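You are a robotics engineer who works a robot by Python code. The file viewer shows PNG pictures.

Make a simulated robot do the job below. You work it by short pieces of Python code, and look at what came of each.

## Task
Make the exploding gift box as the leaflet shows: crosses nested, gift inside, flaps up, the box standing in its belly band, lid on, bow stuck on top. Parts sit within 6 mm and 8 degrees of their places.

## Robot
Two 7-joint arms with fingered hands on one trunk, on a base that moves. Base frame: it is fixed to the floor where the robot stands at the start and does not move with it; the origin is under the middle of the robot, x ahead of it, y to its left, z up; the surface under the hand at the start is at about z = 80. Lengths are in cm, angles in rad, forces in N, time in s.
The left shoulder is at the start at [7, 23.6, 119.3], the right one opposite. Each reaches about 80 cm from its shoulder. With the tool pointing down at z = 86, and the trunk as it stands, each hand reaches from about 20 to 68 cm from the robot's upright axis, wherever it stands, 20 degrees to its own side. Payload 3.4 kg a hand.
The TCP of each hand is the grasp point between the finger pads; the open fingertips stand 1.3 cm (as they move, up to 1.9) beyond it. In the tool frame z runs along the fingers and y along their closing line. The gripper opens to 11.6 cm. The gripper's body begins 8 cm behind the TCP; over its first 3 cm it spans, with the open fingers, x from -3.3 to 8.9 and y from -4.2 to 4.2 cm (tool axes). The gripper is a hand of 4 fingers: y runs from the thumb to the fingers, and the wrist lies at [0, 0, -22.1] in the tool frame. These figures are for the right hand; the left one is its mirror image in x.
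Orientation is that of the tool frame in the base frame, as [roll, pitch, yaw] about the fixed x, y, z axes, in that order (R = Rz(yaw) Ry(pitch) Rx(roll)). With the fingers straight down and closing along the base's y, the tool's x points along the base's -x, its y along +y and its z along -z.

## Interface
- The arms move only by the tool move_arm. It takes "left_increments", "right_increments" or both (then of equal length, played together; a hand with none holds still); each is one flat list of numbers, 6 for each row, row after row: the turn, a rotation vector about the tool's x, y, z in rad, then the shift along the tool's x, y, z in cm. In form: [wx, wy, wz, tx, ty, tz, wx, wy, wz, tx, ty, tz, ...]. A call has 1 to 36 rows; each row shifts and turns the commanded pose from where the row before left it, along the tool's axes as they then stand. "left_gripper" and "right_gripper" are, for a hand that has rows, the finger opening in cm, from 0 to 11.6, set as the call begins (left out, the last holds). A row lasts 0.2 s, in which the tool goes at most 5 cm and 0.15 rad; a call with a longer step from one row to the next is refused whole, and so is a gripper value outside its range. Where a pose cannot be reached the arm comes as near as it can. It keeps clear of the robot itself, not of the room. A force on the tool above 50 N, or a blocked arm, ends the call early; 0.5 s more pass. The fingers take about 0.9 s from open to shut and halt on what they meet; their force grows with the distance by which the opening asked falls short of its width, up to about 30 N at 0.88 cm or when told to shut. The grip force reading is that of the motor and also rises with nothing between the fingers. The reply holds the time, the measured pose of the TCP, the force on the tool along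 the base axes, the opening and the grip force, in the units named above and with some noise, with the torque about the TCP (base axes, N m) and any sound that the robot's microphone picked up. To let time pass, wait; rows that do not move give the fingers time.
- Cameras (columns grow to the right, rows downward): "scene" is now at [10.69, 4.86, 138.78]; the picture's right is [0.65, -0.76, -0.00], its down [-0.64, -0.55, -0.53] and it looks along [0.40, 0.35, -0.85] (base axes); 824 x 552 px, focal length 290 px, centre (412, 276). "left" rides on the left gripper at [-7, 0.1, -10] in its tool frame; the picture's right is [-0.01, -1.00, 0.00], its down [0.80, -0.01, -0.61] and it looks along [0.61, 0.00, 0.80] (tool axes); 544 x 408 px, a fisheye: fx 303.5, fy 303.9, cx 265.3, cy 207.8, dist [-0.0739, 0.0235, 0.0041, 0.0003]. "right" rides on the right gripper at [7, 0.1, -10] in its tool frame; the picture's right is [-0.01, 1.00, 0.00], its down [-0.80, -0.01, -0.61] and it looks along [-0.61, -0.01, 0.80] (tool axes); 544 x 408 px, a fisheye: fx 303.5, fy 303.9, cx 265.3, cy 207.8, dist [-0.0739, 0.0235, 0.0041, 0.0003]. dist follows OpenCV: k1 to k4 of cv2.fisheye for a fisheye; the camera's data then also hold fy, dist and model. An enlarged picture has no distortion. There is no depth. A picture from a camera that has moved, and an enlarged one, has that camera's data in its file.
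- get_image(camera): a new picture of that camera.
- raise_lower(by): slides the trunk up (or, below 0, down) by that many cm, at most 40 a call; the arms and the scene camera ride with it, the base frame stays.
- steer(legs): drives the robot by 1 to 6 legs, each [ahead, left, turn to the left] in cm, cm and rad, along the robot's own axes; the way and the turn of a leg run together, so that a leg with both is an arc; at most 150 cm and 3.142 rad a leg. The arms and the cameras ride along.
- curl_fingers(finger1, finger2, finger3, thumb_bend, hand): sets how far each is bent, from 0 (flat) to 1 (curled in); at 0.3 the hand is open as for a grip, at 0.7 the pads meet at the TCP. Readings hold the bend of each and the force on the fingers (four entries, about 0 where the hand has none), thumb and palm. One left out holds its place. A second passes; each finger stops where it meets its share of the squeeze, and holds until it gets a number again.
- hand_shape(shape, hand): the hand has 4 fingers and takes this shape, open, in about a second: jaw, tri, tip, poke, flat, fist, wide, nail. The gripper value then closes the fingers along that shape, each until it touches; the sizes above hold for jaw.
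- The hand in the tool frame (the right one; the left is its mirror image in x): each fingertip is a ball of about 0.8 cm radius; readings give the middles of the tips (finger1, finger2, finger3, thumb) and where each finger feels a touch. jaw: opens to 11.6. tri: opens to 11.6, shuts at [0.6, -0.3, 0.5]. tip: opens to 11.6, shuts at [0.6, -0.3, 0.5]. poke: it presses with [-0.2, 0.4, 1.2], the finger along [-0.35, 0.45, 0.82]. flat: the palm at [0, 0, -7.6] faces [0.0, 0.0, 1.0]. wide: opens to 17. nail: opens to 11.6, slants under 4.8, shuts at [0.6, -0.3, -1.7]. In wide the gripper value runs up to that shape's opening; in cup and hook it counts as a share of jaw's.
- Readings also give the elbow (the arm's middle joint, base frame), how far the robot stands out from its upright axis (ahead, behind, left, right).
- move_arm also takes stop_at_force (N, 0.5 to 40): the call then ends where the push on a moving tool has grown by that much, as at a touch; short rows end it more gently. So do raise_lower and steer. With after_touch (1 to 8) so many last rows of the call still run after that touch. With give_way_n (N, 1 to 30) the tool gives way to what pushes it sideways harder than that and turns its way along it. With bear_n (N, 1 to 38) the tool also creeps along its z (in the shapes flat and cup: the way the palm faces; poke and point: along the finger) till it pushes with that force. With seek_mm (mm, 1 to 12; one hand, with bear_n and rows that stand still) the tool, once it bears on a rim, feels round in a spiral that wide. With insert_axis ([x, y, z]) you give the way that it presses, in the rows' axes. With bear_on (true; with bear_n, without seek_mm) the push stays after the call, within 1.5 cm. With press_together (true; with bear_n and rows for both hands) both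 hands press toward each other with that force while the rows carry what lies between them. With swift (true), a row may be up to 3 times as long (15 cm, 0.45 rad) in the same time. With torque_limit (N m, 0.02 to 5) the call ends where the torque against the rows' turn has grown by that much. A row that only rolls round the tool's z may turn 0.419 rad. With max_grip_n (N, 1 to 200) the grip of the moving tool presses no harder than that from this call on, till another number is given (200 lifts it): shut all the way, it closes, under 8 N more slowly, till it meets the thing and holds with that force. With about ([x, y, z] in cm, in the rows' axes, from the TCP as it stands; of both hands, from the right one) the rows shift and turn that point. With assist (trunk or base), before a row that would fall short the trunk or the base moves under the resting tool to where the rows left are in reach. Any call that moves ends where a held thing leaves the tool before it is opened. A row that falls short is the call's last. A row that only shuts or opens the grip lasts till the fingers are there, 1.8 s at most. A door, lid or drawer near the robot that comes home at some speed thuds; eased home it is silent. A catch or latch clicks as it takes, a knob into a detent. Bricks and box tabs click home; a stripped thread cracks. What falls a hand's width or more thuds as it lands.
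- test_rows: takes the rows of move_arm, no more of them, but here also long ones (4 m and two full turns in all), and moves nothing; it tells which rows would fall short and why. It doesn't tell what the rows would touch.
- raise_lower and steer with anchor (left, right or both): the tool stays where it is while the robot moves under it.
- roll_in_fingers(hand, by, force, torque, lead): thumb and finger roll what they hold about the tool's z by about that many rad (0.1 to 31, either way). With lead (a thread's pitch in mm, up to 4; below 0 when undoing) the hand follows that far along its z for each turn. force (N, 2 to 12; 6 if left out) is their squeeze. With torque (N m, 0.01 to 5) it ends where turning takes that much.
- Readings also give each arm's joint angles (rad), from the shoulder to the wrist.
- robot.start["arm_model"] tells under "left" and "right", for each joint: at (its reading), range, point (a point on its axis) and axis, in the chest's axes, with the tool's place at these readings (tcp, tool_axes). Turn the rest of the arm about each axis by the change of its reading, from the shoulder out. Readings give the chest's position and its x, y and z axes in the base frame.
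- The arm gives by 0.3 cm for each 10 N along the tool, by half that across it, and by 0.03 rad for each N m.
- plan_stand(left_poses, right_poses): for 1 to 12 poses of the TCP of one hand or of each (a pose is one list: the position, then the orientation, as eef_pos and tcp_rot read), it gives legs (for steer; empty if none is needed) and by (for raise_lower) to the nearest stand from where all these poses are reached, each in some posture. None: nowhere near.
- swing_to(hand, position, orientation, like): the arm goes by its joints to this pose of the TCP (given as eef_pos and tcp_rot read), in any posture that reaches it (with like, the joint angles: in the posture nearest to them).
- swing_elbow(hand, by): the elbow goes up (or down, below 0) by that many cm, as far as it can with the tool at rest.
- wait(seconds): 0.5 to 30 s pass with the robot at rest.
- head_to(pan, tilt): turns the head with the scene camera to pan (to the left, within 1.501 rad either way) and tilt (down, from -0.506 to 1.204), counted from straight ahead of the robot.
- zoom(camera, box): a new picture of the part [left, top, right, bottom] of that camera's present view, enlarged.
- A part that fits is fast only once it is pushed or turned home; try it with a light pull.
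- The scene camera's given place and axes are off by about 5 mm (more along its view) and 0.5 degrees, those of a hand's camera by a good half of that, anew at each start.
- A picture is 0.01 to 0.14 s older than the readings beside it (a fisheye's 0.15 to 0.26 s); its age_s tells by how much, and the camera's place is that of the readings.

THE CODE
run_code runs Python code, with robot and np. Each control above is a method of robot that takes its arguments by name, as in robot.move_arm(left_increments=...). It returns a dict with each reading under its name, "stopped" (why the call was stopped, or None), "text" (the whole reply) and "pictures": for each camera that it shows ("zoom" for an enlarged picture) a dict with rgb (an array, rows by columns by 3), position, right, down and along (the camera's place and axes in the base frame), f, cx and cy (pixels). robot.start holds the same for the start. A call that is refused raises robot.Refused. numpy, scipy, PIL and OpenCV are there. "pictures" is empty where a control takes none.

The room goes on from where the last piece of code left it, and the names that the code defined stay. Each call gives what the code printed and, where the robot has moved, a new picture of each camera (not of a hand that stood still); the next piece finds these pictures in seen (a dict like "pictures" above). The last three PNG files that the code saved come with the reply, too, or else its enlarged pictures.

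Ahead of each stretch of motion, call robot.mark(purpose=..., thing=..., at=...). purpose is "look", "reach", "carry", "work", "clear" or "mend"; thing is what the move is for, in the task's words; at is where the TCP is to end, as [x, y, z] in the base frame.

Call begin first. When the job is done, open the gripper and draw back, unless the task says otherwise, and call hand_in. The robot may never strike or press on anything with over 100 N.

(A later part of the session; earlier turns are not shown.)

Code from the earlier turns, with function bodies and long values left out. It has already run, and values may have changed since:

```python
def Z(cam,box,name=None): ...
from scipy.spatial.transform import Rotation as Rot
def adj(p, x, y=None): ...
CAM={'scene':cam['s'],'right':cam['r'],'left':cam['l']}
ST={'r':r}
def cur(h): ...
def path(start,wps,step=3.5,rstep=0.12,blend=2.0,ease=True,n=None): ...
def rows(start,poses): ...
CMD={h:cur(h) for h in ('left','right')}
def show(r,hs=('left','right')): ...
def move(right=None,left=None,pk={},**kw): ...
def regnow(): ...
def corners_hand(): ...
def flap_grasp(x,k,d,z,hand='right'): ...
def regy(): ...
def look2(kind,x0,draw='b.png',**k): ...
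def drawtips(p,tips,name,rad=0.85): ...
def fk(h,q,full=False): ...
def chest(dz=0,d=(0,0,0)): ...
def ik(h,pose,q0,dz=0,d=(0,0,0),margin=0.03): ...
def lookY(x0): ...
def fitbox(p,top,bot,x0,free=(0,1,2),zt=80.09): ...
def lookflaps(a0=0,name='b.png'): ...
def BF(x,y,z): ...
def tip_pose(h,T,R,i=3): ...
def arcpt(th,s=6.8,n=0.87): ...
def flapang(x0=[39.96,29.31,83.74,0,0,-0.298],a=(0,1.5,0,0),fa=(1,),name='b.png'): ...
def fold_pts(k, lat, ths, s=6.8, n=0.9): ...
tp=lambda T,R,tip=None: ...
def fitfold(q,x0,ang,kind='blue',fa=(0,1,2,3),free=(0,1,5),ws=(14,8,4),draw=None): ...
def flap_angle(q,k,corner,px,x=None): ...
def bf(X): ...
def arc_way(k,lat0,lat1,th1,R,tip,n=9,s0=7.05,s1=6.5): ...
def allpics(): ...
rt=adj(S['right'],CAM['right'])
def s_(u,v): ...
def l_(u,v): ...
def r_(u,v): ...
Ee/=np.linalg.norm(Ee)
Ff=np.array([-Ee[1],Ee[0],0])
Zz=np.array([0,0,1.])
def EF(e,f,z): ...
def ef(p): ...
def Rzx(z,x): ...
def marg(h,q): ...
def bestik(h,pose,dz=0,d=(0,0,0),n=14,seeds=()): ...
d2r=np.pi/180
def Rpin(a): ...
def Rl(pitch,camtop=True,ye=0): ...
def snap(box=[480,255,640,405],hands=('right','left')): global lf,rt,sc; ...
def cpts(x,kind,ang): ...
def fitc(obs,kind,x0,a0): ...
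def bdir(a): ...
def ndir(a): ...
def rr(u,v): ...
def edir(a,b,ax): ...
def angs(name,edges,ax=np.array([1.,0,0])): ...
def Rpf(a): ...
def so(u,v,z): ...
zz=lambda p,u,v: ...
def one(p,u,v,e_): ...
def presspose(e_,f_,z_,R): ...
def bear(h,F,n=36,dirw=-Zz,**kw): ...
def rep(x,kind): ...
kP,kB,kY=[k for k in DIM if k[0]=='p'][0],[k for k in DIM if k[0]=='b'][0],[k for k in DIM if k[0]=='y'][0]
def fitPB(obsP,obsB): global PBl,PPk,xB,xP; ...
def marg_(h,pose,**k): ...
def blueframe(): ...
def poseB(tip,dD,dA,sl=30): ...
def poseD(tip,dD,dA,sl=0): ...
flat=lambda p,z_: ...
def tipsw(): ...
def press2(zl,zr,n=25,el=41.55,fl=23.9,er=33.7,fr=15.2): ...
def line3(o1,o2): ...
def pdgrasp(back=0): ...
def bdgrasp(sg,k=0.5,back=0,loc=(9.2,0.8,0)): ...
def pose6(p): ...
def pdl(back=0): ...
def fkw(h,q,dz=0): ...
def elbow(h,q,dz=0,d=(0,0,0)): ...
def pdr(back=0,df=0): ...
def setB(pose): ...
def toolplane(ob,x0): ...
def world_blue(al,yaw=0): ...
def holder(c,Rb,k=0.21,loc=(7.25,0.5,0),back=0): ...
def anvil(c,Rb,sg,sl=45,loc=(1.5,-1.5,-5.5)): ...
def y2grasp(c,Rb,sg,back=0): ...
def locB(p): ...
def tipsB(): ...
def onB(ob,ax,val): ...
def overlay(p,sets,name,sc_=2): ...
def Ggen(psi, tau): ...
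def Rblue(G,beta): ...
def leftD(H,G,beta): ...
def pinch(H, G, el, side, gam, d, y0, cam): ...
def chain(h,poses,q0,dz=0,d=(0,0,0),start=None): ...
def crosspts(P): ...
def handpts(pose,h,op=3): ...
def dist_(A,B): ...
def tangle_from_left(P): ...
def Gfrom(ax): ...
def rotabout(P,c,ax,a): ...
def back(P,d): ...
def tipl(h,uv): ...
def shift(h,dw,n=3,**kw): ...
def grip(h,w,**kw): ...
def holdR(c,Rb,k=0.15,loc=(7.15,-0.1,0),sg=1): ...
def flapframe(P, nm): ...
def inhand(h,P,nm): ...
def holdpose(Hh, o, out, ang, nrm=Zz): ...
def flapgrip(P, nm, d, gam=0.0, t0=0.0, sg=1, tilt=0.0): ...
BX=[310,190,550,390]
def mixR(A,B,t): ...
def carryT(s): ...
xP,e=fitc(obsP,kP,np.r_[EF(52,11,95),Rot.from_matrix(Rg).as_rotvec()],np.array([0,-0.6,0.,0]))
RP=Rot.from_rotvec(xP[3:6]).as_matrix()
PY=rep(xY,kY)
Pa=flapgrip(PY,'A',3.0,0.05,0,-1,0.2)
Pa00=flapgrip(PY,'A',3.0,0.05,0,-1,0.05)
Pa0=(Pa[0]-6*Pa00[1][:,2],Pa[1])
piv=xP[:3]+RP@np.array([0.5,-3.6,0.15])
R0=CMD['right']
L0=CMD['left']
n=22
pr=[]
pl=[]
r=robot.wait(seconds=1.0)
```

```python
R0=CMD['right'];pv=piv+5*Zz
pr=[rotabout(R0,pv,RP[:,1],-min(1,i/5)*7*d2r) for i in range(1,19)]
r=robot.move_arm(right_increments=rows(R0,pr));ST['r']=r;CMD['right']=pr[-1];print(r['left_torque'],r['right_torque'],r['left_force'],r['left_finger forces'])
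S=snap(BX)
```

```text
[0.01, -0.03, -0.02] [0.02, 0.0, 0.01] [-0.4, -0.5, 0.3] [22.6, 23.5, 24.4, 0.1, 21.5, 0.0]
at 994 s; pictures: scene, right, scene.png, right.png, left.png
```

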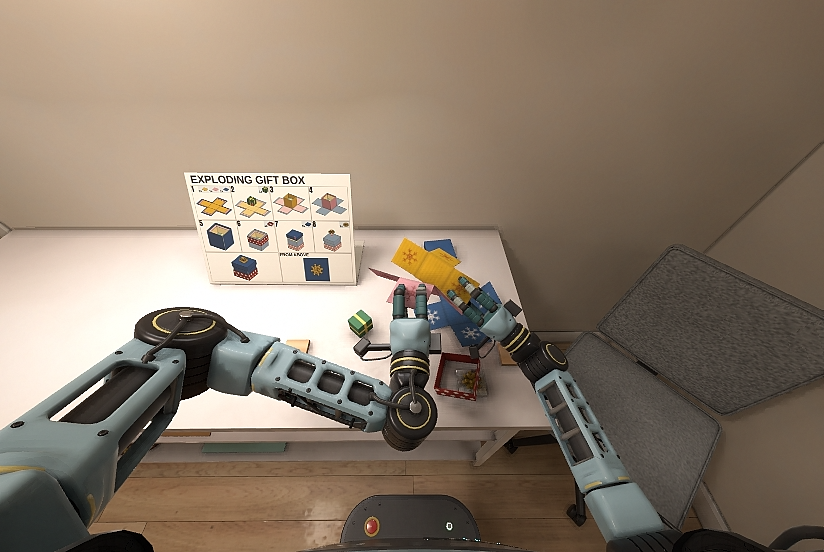

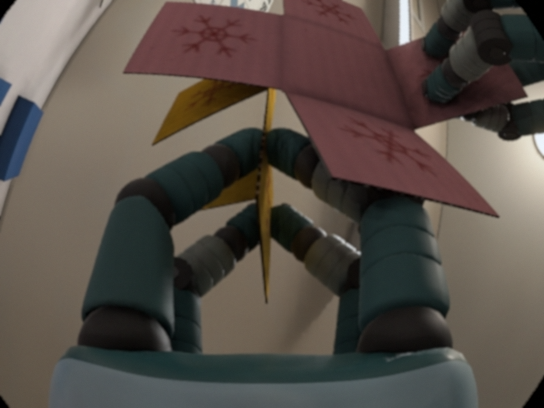

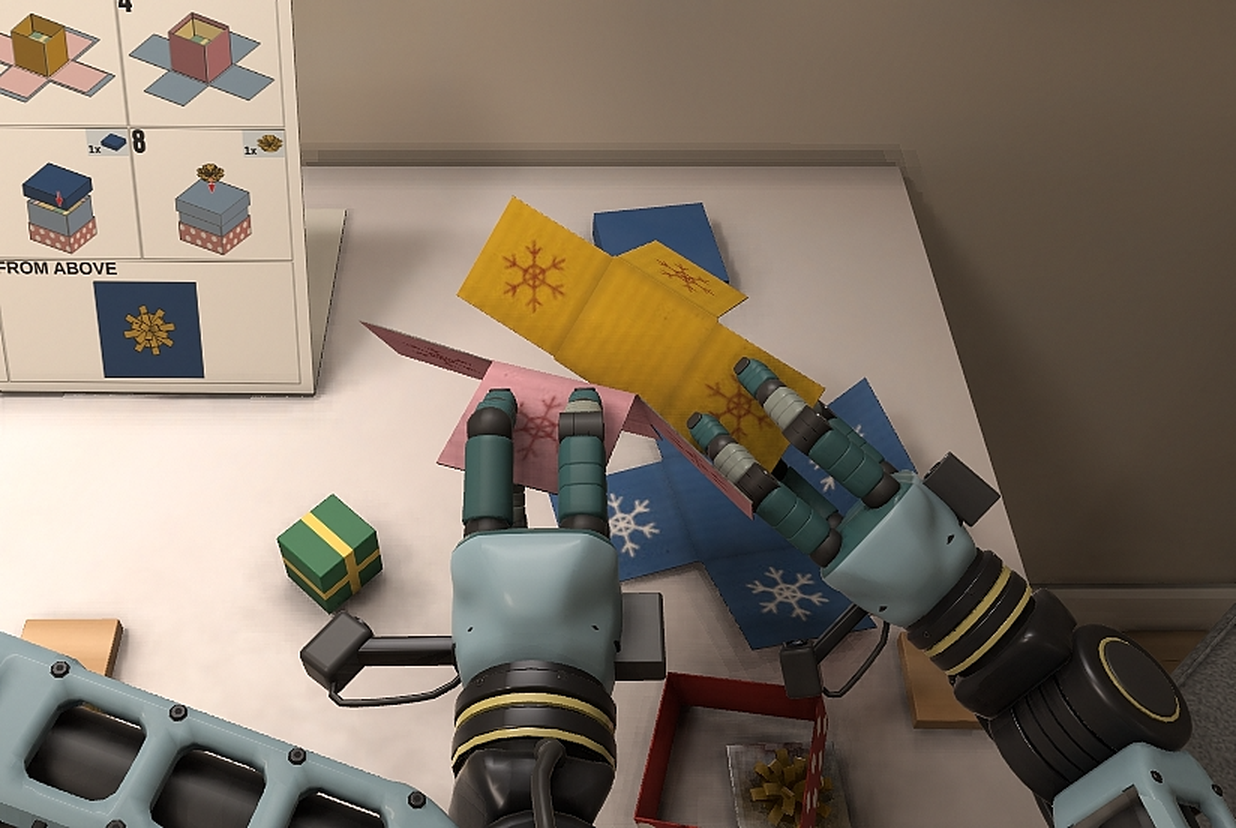

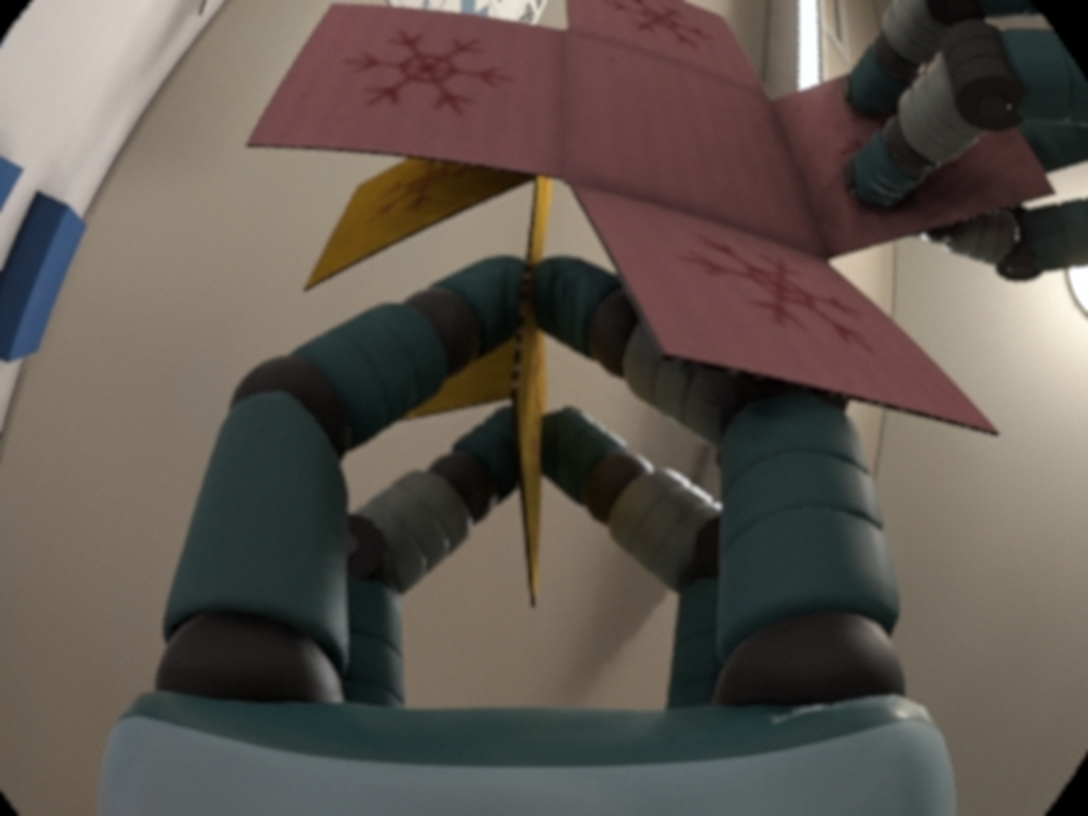

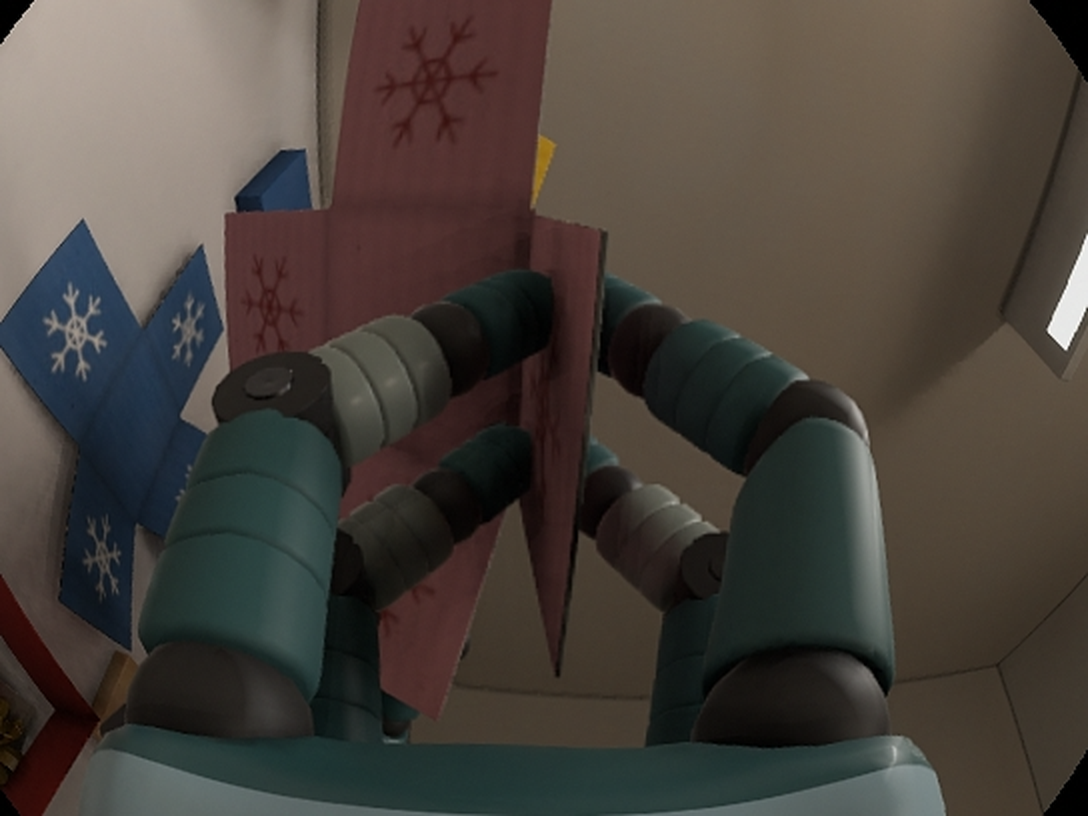

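```python
def fitg(obs,kind,c,n,D,a0):
    n=np.array(n,float);n/=np.linalg.norm(n);D=np.array(D,float);D-=n*(D@n);D/=np.linalg.norm(D)
    x,e=fitc(obs,kind,np.r_[c,Rot.from_matrix(np.c_[D,np.cross(n,D),n]).as_rotvec()],np.array(a0,float)*d2r);print(np.abs(e).max(1));P=rep(x,kind);return x,P,Rot.from_rotvec(x[3:6]).as_matrix()
xY,PY,RY=fitg({'CtD':[s_(514,196)],'CtB':[s_(457,294)],'AtD':[s_(825,390),r_(534,605)],'AhD':[s_(717,317)],'ChD':[s_(611,257)],'ChB':[s_(555,358)],'DtC':[s_(657,240)],'DtA':[s_(748,298),r_(408,420)],'BtA':[r_(304,290)],'BtC':[r_(358,186)]},kY,EF(55,7,101),EF(0.75,-0.2,-0.6),EF(0.6,-0.3,0.7),[50,0,100,0])
HY=inhand('right',PY,'A');print(HY[0].round(2),HY[1].round(2))
xP,PPk,RP=fitg({'DtA':[s_(360,321)],'AhD':[s_(492,361),l_(535,215)],'AtD':[s_(437,463),l_(607,233)],'AtB':[l_(557,678),r_(1055,192)],'AhB':[r_(829,258)],'CtB':[r_(247,146)],'CtD':[r_(332,4),l_(225,214)],'BtC':[r_(664,355),l_(381,690)],'BtA':[r_(999,434),s_(752,517),l_(440,720)],'ChD':[l_(329,209)]},kP,EF(51,11,99),EF(0.8,-0.2,0.6),EF(0.2,1,0),[0,-55,-30,0])
HP=inhand('left',PPk,'A');print(HP[0].round(2),HP[1].round(2))
Z('scene',[400,265,520,365],'z1.png');zb=adj(robot.zoom(camera='scene',box=[400,265,520,365])['pictures']['zoom'],CAM['scene'])
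overlay(rt,[(PY,'lime'),(PPk,'magenta')],'a.png')
```

```text
[0.27 0.12 0.1  0.2  0.44 0.08 0.13 0.06 0.04 0.93 0.1  0.06]
yellow c [54.4   7.65 98.58] n [ 0.72 -0.41 -0.55] D [ 0.36 -0.45  0.82] ang DABC [ 87.  13. 103.  -5.]
   {'DhC': [57.4, 8.6, 101.7], 'DhA': [53.7, 3.8, 100.6], 'BhC': [55.1, 11.5, 96.5], 'BhA': [51.4, 6.7, 95.4], 'DtC': [62.1, 5.8, 98.5], 'DtA': [58.5, 1.0, 97.4], 'CtD': [60.7, 14.0, 103.1], 'CtB': [58.5, 16.8, 98.1]}
[3.04 0.37 0.13] [[-0.19 -0.22 -0.96]
 [ 0.96 -0.22 -0.14]
 [-0.18 -0.95  0.25]]
[0.03 0.12 0.06 0.12 0.03 0.15 0.19 0.16 0.03 0.06 0.15 0.07 3.32 0.16 0.65 0.24 0.12]
pink c [50.58 10.82 98.88] n [ 0.83 -0.28  0.48] D [ 0.34  0.94 -0.04] ang DABC [  5. -53. -30.   4.]
   {'DhC': [53.3, 13.5, 95.7], 'DhA': [50.3, 14.9, 101.8], 'BhC': [50.9, 6.7, 96.0], 'BhA': [47.8, 8.1, 102.1], 'DtC': [56.2, 20.0, 95.6], 'DtA': [53.1, 21.4, 101.8], 'CtD': [56.9, 11.8, 89.6], 'CtB': [54.5, 5.3, 89.9]}
[ 2.94 -0.06 -0.55] [[-0.29 -0.11 -0.95]
 [ 0.96  0.04 -0.29]
 [ 0.07 -0.99  0.09]]
at 994 s; pictures: z1.png, a.png
```

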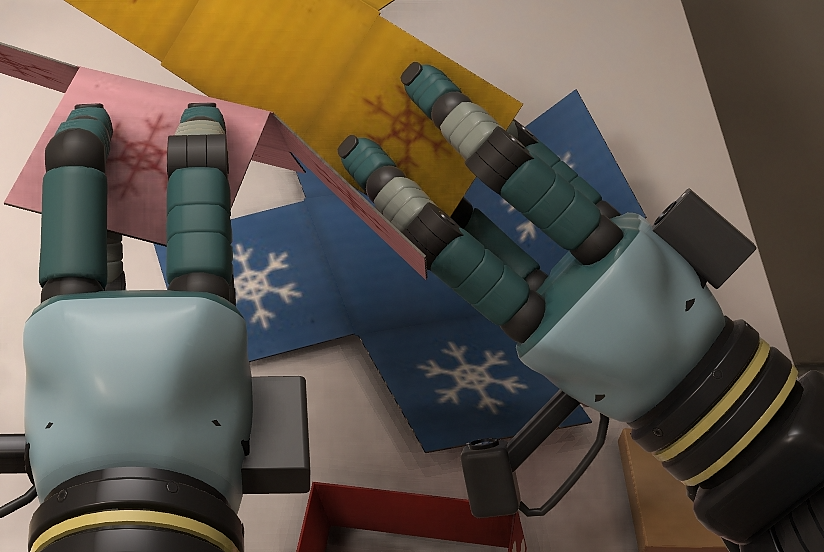

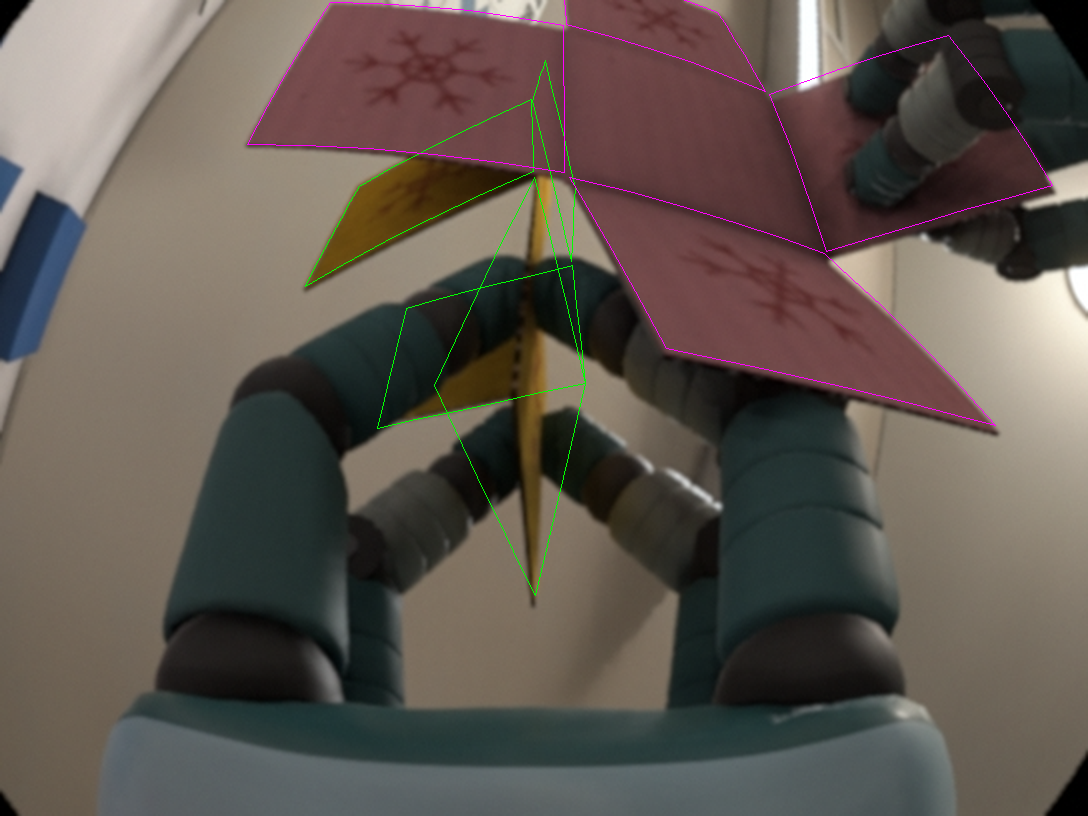

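```python
def Hnom(d,gam,sg,t0=0.):
    z=-np.array([np.cos(gam),np.sin(gam),0]);y=np.array([0,0,sg*1.]);return np.array([d,t0,0.]),np.c_[np.cross(y,z),y,z]
HY=Hnom(3.0,0.08,-1,0.1);HP=Hnom(2.95,0.27,-1);HP=(HP[0]+np.array([0,0,-0.45]),HP[1])
def dirn(a): return np.cos(a*d2r)*Ee+np.sin(a*d2r)*Ff
oY=EF(37.9,16.2,80.5);uY=-dirn(15);oP=EF(40.4,58,80.55);uP=-dirn(0)
R0=cur('right');L0=cur('left')
WY=[(R0[0]+EF(1.5,-2.5,4),R0[1]),holdpose(HY,EF(47,4,99),-dirn(45),42*d2r),holdpose(HY,oY-4*uY+10*Zz,uY,45*d2r),holdpose(HY,oY-1.2*uY+4.5*Zz,uY,52*d2r),holdpose(HY,oY+0.1*Zz,uY,66*d2r),holdpose(HY,oY,uY,85*d2r)]
WP=[(L0[0]+EF(0,6,-0.5),L0[1]),holdpose(HP,EF(48,36,100),-dirn(-8),0),holdpose(HP,oP-5.5*uP+12*Zz,uP,3*d2r),holdpose(HP,oP-1.8*uP+5.5*Zz,uP,38*d2r),holdpose(HP,oP+0.1*Zz,uP,70*d2r),holdpose(HP,oP,uP,108*d2r)]
qL=ST['r']['left_joint angles'];qR=ST['r']['right_joint angles']
print(*chain('right',WY,qR,start=R0),sep='\n');print(*chain('left',WP,qL,start=L0),sep='\n')
pa=path(R0,WY,step=3.0,rstep=0.12,blend=1.0);pb=path(L0,WP,step=4.0,rstep=0.12,blend=1.0);print(len(pa),len(pb))
n=max(len(pa),len(pb));pa=path(R0,WY,step=3.0,rstep=0.12,blend=1.0,n=n);pb=path(L0,WP,step=4.0,rstep=0.12,blend=1.0,n=n)
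TYl=(crosspts(PY)-R0[0])@R0[1];TPl=(crosspts(PPk)-L0[0])@L0[1]
def body(P,T,h): 
    a=handpts(P,h,0);return np.r_[a[0],P[0]+T@P[1].T],np.r_[a[1],np.zeros(len(T))]
print([round(dist_(body(a,TYl,'right'),body(b,TPl,'left')),1) for a,b in zip(pa,pb)])
print([(round(float((handpts(a,'right',0)[0][:,2]-handpts(a,'right',0)[1]).min()),1),round(float((handpts(b,'left',0)[0][:,2]-handpts(b,'left',0)[1]).min()),1)) for a,b in zip(pa,pb)][-14:])
```

```text
(0.39, 0.0, [-0.03, 0.28, -0.11, 1.62, 2.26, -0.78, -2.61])
(0.25, 0.0, [1.54, 1.19, -1.83, 2.25, 1.13, -0.53, -2.75])
(0.36, 0.0, [1.03, 0.43, -1.71, 2.15, 0.18, -1.42, -1.62])
(0.42, 0.0, [0.96, 0.43, -1.76, 2.09, 0.21, -1.36, -1.61])
(0.58, 0.0, [0.95, 0.38, -1.7, 1.93, 0.5, -1.3, -1.74])
(0.62, 0.0, [0.99, 0.28, -1.56, 1.68, 0.95, -1.38, -2.0])
(0.33, 0.0, [0.96, 0.58, -1.84, 2.15, -0.7, -1.68, -1.32])
(0.24, 0.0, [0.95, 1.09, -1.97, 2.27, -0.89, -1.62, -1.12])
(0.5, 0.0, [0.9, 1.45, -2.07, 1.95, -1.04, -1.35, -0.59])
(0.34, 0.0, [0.96, 1.68, -1.94, 2.17, -0.42, -0.84, -1.21])
(0.49, 0.0, [1.06, 1.54, -1.78, 2.02, 0.64, -0.9, -2.12])
(0.25, 0.0, [1.19, 1.09, -1.7, 1.42, 1.32, -1.47, -2.76])
37 29
[2.1, 6.9, 8.8, 9.7, 10.3, 11.6, 13.1, 14.5, 16.6, 19.1, 21.1, 23.2, 25.6, 28.2, 31.0, 33.6, 34.3, 34.9, 35.6, 36.5, 37.4, 38.4, 39.3, 37.6, 35.7, 33.7, 31.9, 30.0, 28.2, 27.1, 26.6, 26.5, 26.5, 26.6, 26.6, 26.6, 26.7]
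[(98.1, 84.6), (96.7, 83.9), (95.3, 83.2), (93.9, 82.5), (92.5, 81.8), (91.0, 81.4), (88.5, 81.4), (85.9, 81.5), (83.9, 81.6), (82.1, 81.6), (81.8, 81.6), (81.9, 81.6), (82.0, 81.6), (82.0, 81.6)]
at 994 s; pictures: none, as the robot has not moved
```

```python
pa=path(R0,WY,step=3.0,rstep=0.132,blend=1.0,n=36);pb=path(L0,WP,step=4.0,rstep=0.12,blend=1.0,n=36)
ra=rows(R0,pa);rb=rows(L0,pb)
t=robot.test_rows(right_increments=ra,left_increments=rb);print(t['text'][:400])
if t['text'].startswith('every row'):
    robot.mark(purpose='mend',thing='pink and yellow crosses',at=list(map(float,WY[-1][0])))
    r=robot.move_arm(right_increments=ra,left_increments=rb);ST['r']=r;show(r,('left','right'));CMD['left']=pb[-1];CMD['right']=pa[-1]
    BX=[215,240,515,440];S=snap(BX)
```

```text
right hand would fall short: row 14, 15, 16, 17, 18, 19, 20, 21, 22 (row 14: joint 7 at its end (1 is at the shoulder); short by 0.3 cm and 0.14 rad; the last pose is in reach with the trunk moved by -10.0 cm; with assist the robot looks for a place from which the rows are in reach)
left fingertips at the last pose, as now bent (base frame): [[19.9, 69.8, 83.9], [20.5, 66.2, 83.0], [21.3, 66.5, 82
at 994 s; pictures: scene
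```

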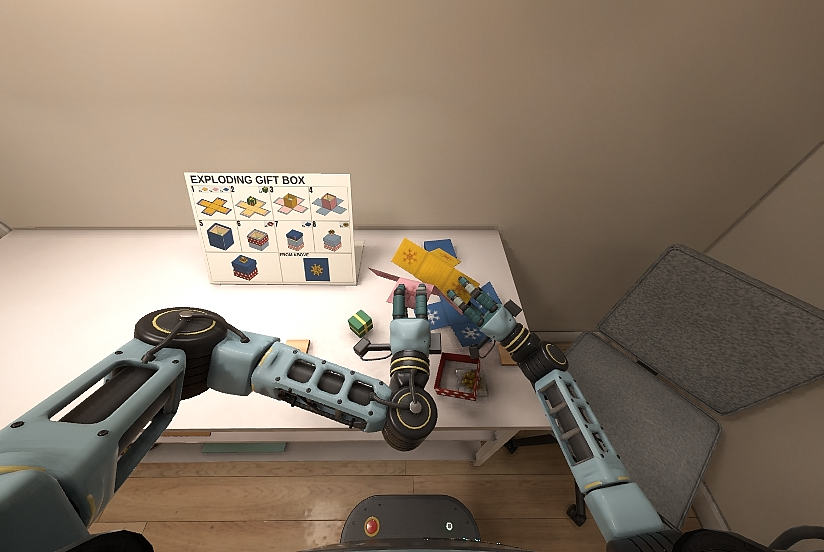

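```python
zv=EF(0.2,0.72,-0.66);zv/=np.linalg.norm(zv);nv=EF(0.95,-0.25,0.0);nv-=zv*(nv@zv);nv/=np.linalg.norm(nv)
WY=[(R0[0]+EF(1.5,-2.5,4),mixR(R0[1],np.c_[np.cross(-nv,zv),-nv,zv],0.15)),(EF(48,3,101),np.c_[np.cross(-nv,zv),-nv,zv]),holdpose(HY,oY-4*uY+10*Zz,uY,48*d2r),holdpose(HY,oY-1.2*uY+4.5*Zz,uY,54*d2r),holdpose(HY,oY+0.1*Zz,uY,66*d2r),holdpose(HY,oY,uY,85*d2r)]
print(len(path(R0,WY,step=3.0,rstep=0.13,blend=1.0)))
pa=path(R0,WY,step=3.0,rstep=0.13,blend=1.0,n=33);pb=path(L0,WP,step=4.0,rstep=0.12,blend=1.0,n=33)
print([round(dist_(body(a,TYl,'right'),body(b,TPl,'left')),1) for a,b in zip(pa,pb)][:10],[round(body(a,TYl,'right')[0][:,2].min()) for a in pa])
ra=rows(R0,pa);rb=rows(L0,pb);print(np.linalg.norm(np.reshape(ra,(-1,6))[:,:3],axis=1).max())
t=robot.test_rows(right_increments=ra,left_increments=rb);print(t['text'][:300])
if t['text'].startswith('every row'):
    robot.mark(purpose='mend',thing='pink and yellow crosses',at=list(map(float,WY[-1][0])))
    r=robot.move_arm(right_increments=ra,left_increments=rb);ST['r']=r;show(r,('left','right'));CMD['left']=pb[-1];CMD['right']=pa[-1]
    BX=[215,240,515,440];S=snap(BX)
```

```text
27
[2.0, 5.8, 7.8, 7.9, 9.1, 10.6, 12.2, 14.8, 17.6, 20.1] [90, 93, 94, 94, 95, 95, 94, 93, 92, 91, 90, 89, 88, 87, 86, 85, 84, 83, 82, 82, 81, 81, 80, 80, 78, 75, 73, 70, 68, 68, 67, 67, 68]
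0.10315369760371622
every row is in reach
left fingertips at the last pose, as now bent (base frame): [[19.9, 69.8, 84.0], [20.5, 66.2, 83.0], [21.3, 66.5, 82.5], [20.9, 70.2, 83.5]]
right fingertips at the last pose, as now bent (base frame): [[31.2, 25.3, 83.0], [29.0, 28.4, 83.3], [29.8, 29.0, 83.3], [32.1, 26.0, 83
t 1001.4 stopped None
left pos [20.37, 67.95, 83.39] rot [2.814, 0.251, -1.332] F [-1.0, 0.1, 0.5] T [0.02, -0.02, -0.04] w 0.77 gf 25.7 ff [21.6, 25.2, 26.4, 0.1, 20.2, 0.0]
   tips [[-1.94, -0.18, 0.21], [1.93, 0.24, 0.18], [1.9, -0.81, 0.49], [-1.87, -1.11, 0.24]] q [1.251, 1.086, -1.78, 1.428, 1.356, -1.456, -2.744] elbow [1.73, 63.62, 118.94]
right pos [30.59, 27.43, 83.7] rot [-3.047, 0.086, -0.976] F [-0.2, 0.0, 2.3] T [0.17, -0.09, -0.03] w 0.04 gf 24.3 ff [19.5, 25.3, 30.1, 0.0, 26.1, 0.0]
   tips [[1.91, 0.7, 0.37], [-1.92, 0.85, 0.4], [-1.85, -0.19, 0.32], [1.72, -0.32, 0.22]] q [0.682, 0.239, -1.229, 1.703, 0.695, -1.583, -2.187] elbow [27.22, -5.89, 103.79]
  + left_touch : [[-1.77, -0.54, 0.12], [1.9, -0.27, 0.34], [1.85, -0.43, 0.4], [-1.88, -0.7, 0.18]]
  + right_touch : [[1.79, 0.36, 0.26], [-1.93, 0.44, 0.35], [-1.84, 0.21, 0.37], [1.78, -0.03, 0.39]]
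  + left joints allow a turn about the tool's z of : [0.175, -5.76]
  + right joints allow a turn about the tool's z of : [2.618, -1.047]
at 1001 s; pictures: scene, right, left, scene.png, right.png, left.png
```

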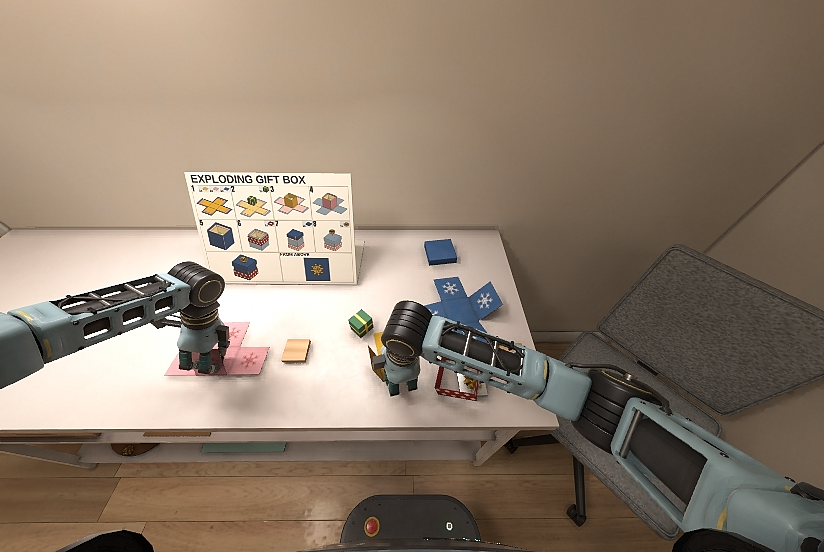

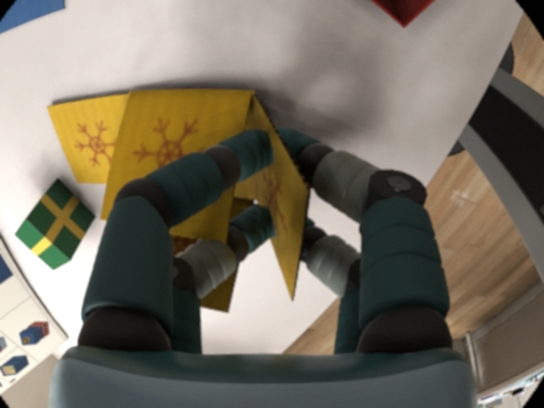

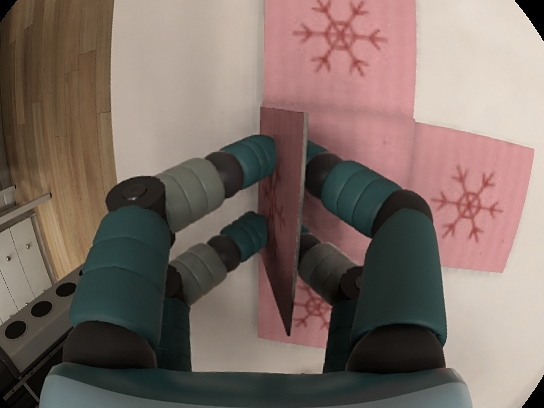

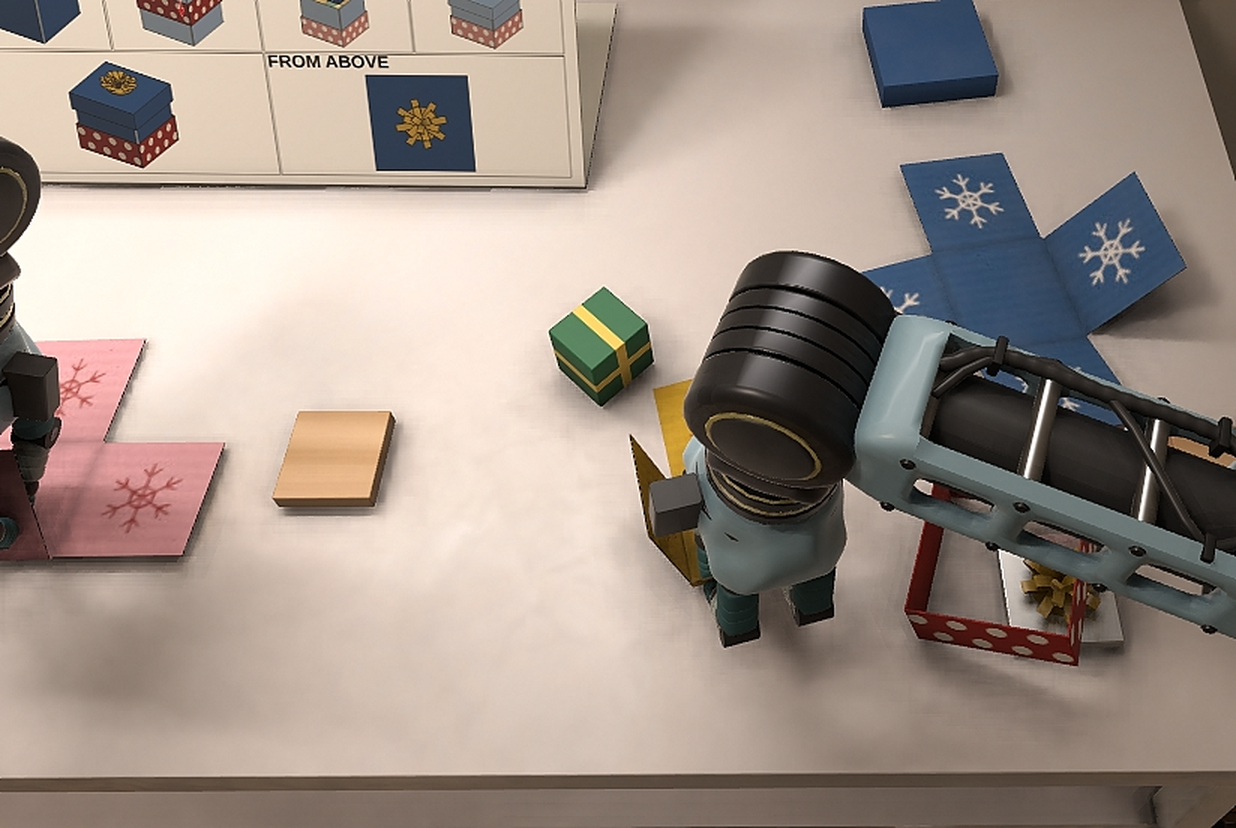

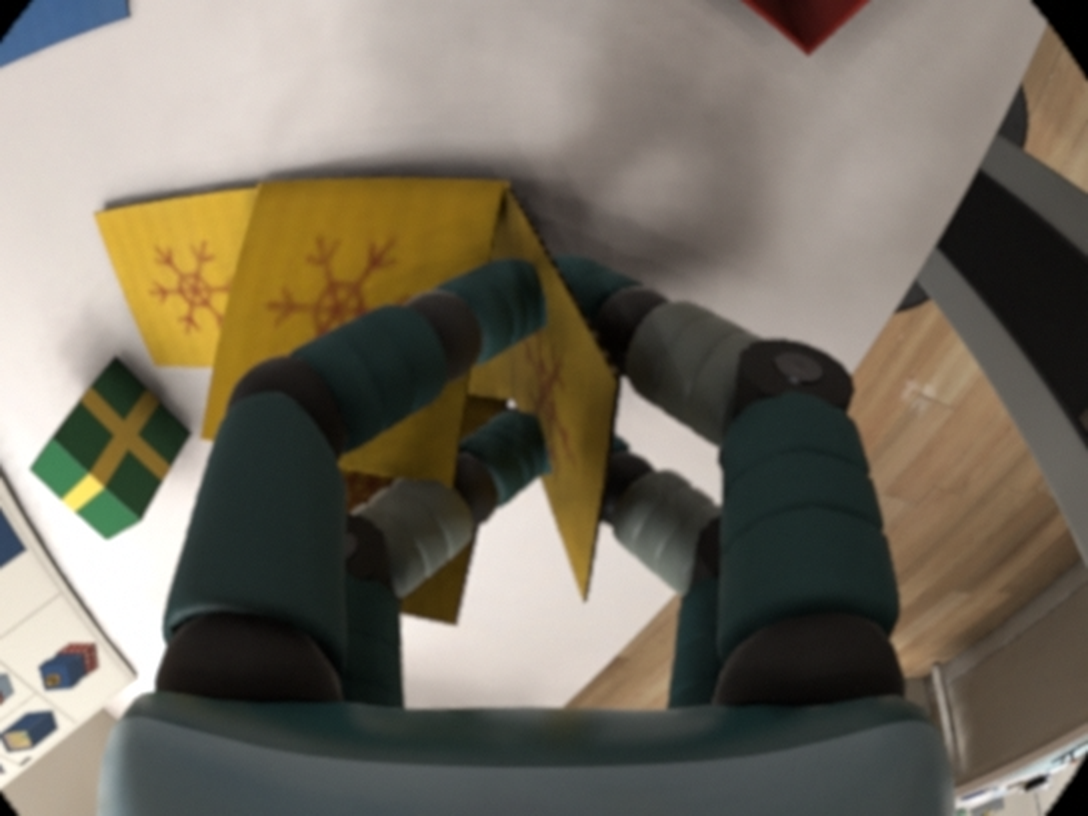

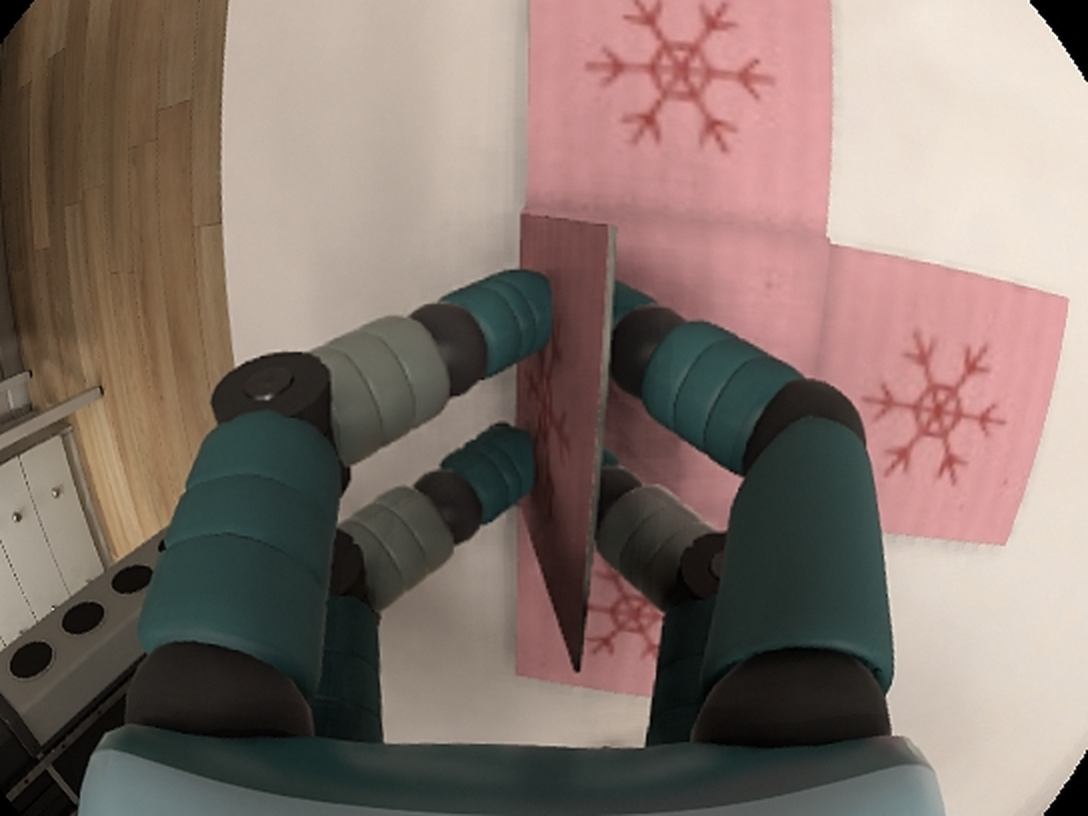

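```python
Py1=holdpose(HY,oY,uY,58*d2r);Pp1=holdpose(HP,oP,uP,62*d2r)
robot.mark(purpose='clear',thing='pink and yellow crosses',at=list(map(float,back(Py1,8)[0])))
r=move(right=[Py1],left=[Pp1],pk=dict(rstep=0.13))
r=robot.move_arm(right_increments=[0.]*6,left_increments=[0.]*6,right_gripper=2.4,left_gripper=2.8);ST['r']=r
Py2=back(Py1,6);Pp2=back(Pp1,7)
r=move(right=[Py2,(EF(39,8,99),holdpose(HY,oY,-dirn(50),62*d2r)[1])],left=[Pp2,(EF(40,50,98),holdpose(HP,oP,-dirn(-35),55*d2r)[1])],pk=dict(step=2.6,rstep=0.12,blend=1.5))
robot.mark(purpose='reach',thing='blue cross',at=list(map(float,EF(56,-8,88))))
r=robot.steer(legs=[[5.4,-8.4,0]]);ST['r']=r;print(r['stopped'],r['robot x, y, heading'],r['chest position']);CMD['left']=cur('left');CMD['right']=cur('right')
BX=[180,230,500,440];S=snap(BX)
```

```text
t 1004.2 stopped None
right pos [29.56, 26.52, 83.1] rot [-2.582, 0.07, -0.942] F [0.1, -0.8, -0.6] T [0.0, 0.0, 0.01] w 0.0 gf 24.1 ff [18.8, 24.4, 25.2, 0.0, 18.4, 0.0]
   tips [[1.86, 0.62, 0.31], [-1.92, 0.85, 0.4], [-1.85, -0.19, 0.32], [1.91, -0.38, 0.3]] q [0.534, 0.433, -1.417, 2.0, 0.11, -1.346, -1.96] elbow [24.45, -12.05, 102.11]
left pos [18.09, 67.27, 83.03] rot [-2.641, 0.238, -1.116] F [0.2, 1.0, 0.1] T [0.01, -0.03, 0.01] w 0.77 gf 25.9 ff [21.6, 25.6, 27.2, 0.0, 19.9, 0.0]
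   tips [[-1.94, -0.18, 0.21], [1.95, 0.2, 0.33], [1.89, -0.69, 0.38], [-1.87, -1.11, 0.24]] q [1.056, 1.58, -1.866, 2.084, 0.368, -0.833, -1.883] elbow [-11.55, 64.29, 122.14]
  + left_touch : [[-1.8, -0.47, 0.2], [1.85, -0.14, 0.35], [1.85, -0.4, 0.26], [-1.9, -0.73, 0.13]]
  + right_touch : [[1.76, 0.19, 0.26], [-1.83, 0.38, 0.37], [-1.81, 0.22, 0.42], [1.9, 0.08, 0.42]]
  + left joints allow a turn about the tool's z of : [1.047, -4.887]
  + right joints allow a turn about the tool's z of : [2.967, -2.443]
t 1008.3 stopped None
right pos [34.48, 20.0, 99.27] rot [-2.648, 0.072, -0.331] F [0.6, 0.3, 0.0] T [0.02, -0.01, 0.02] w 2.41 gf 0.0 ff [0.1, 0.0, 0.0, 0.0, 0.0, 0.1]
   tips [[1.95, 2.0, 0.54], [-1.91, 1.96, 0.35], [-1.86, -2.02, 0.29], [1.94, -2.01, 0.37]] q [0.874, 0.829, -1.073, 2.283, 1.08, -1.332, -2.772] elbow [30.17, -20.26, 112.2]
left pos [22.03, 60.31, 98.08] rot [-2.514, 0.217, -1.7] F [0.1, 0.5, -0.3] T [-0.01, 0.01, 0.0] w 2.8 gf 0.0 ff [0.0, 0.1, 0.1, 0.0, 0.1, 0.0]
   tips [[-1.88, 2.21, 0.43], [1.85, 2.06, 0.37], [1.92, -2.24, 0.41], [-1.84, -2.2, 0.5]] q [1.127, 1.953, -1.553, 2.417, 0.976, -0.595, -2.876] elbow [-19.68, 60.42, 127.51]
  + left joints allow a turn about the tool's z of : [0.175, -6.283]
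  + right joints allow a turn about the tool's z of : [6.283, -0.349]
None [2.53, 6.69, 0.306] [3.12, 6.67, 124.2]
at 1010 s; pictures: scene, right, left, scene.png, right.png, left.png
```

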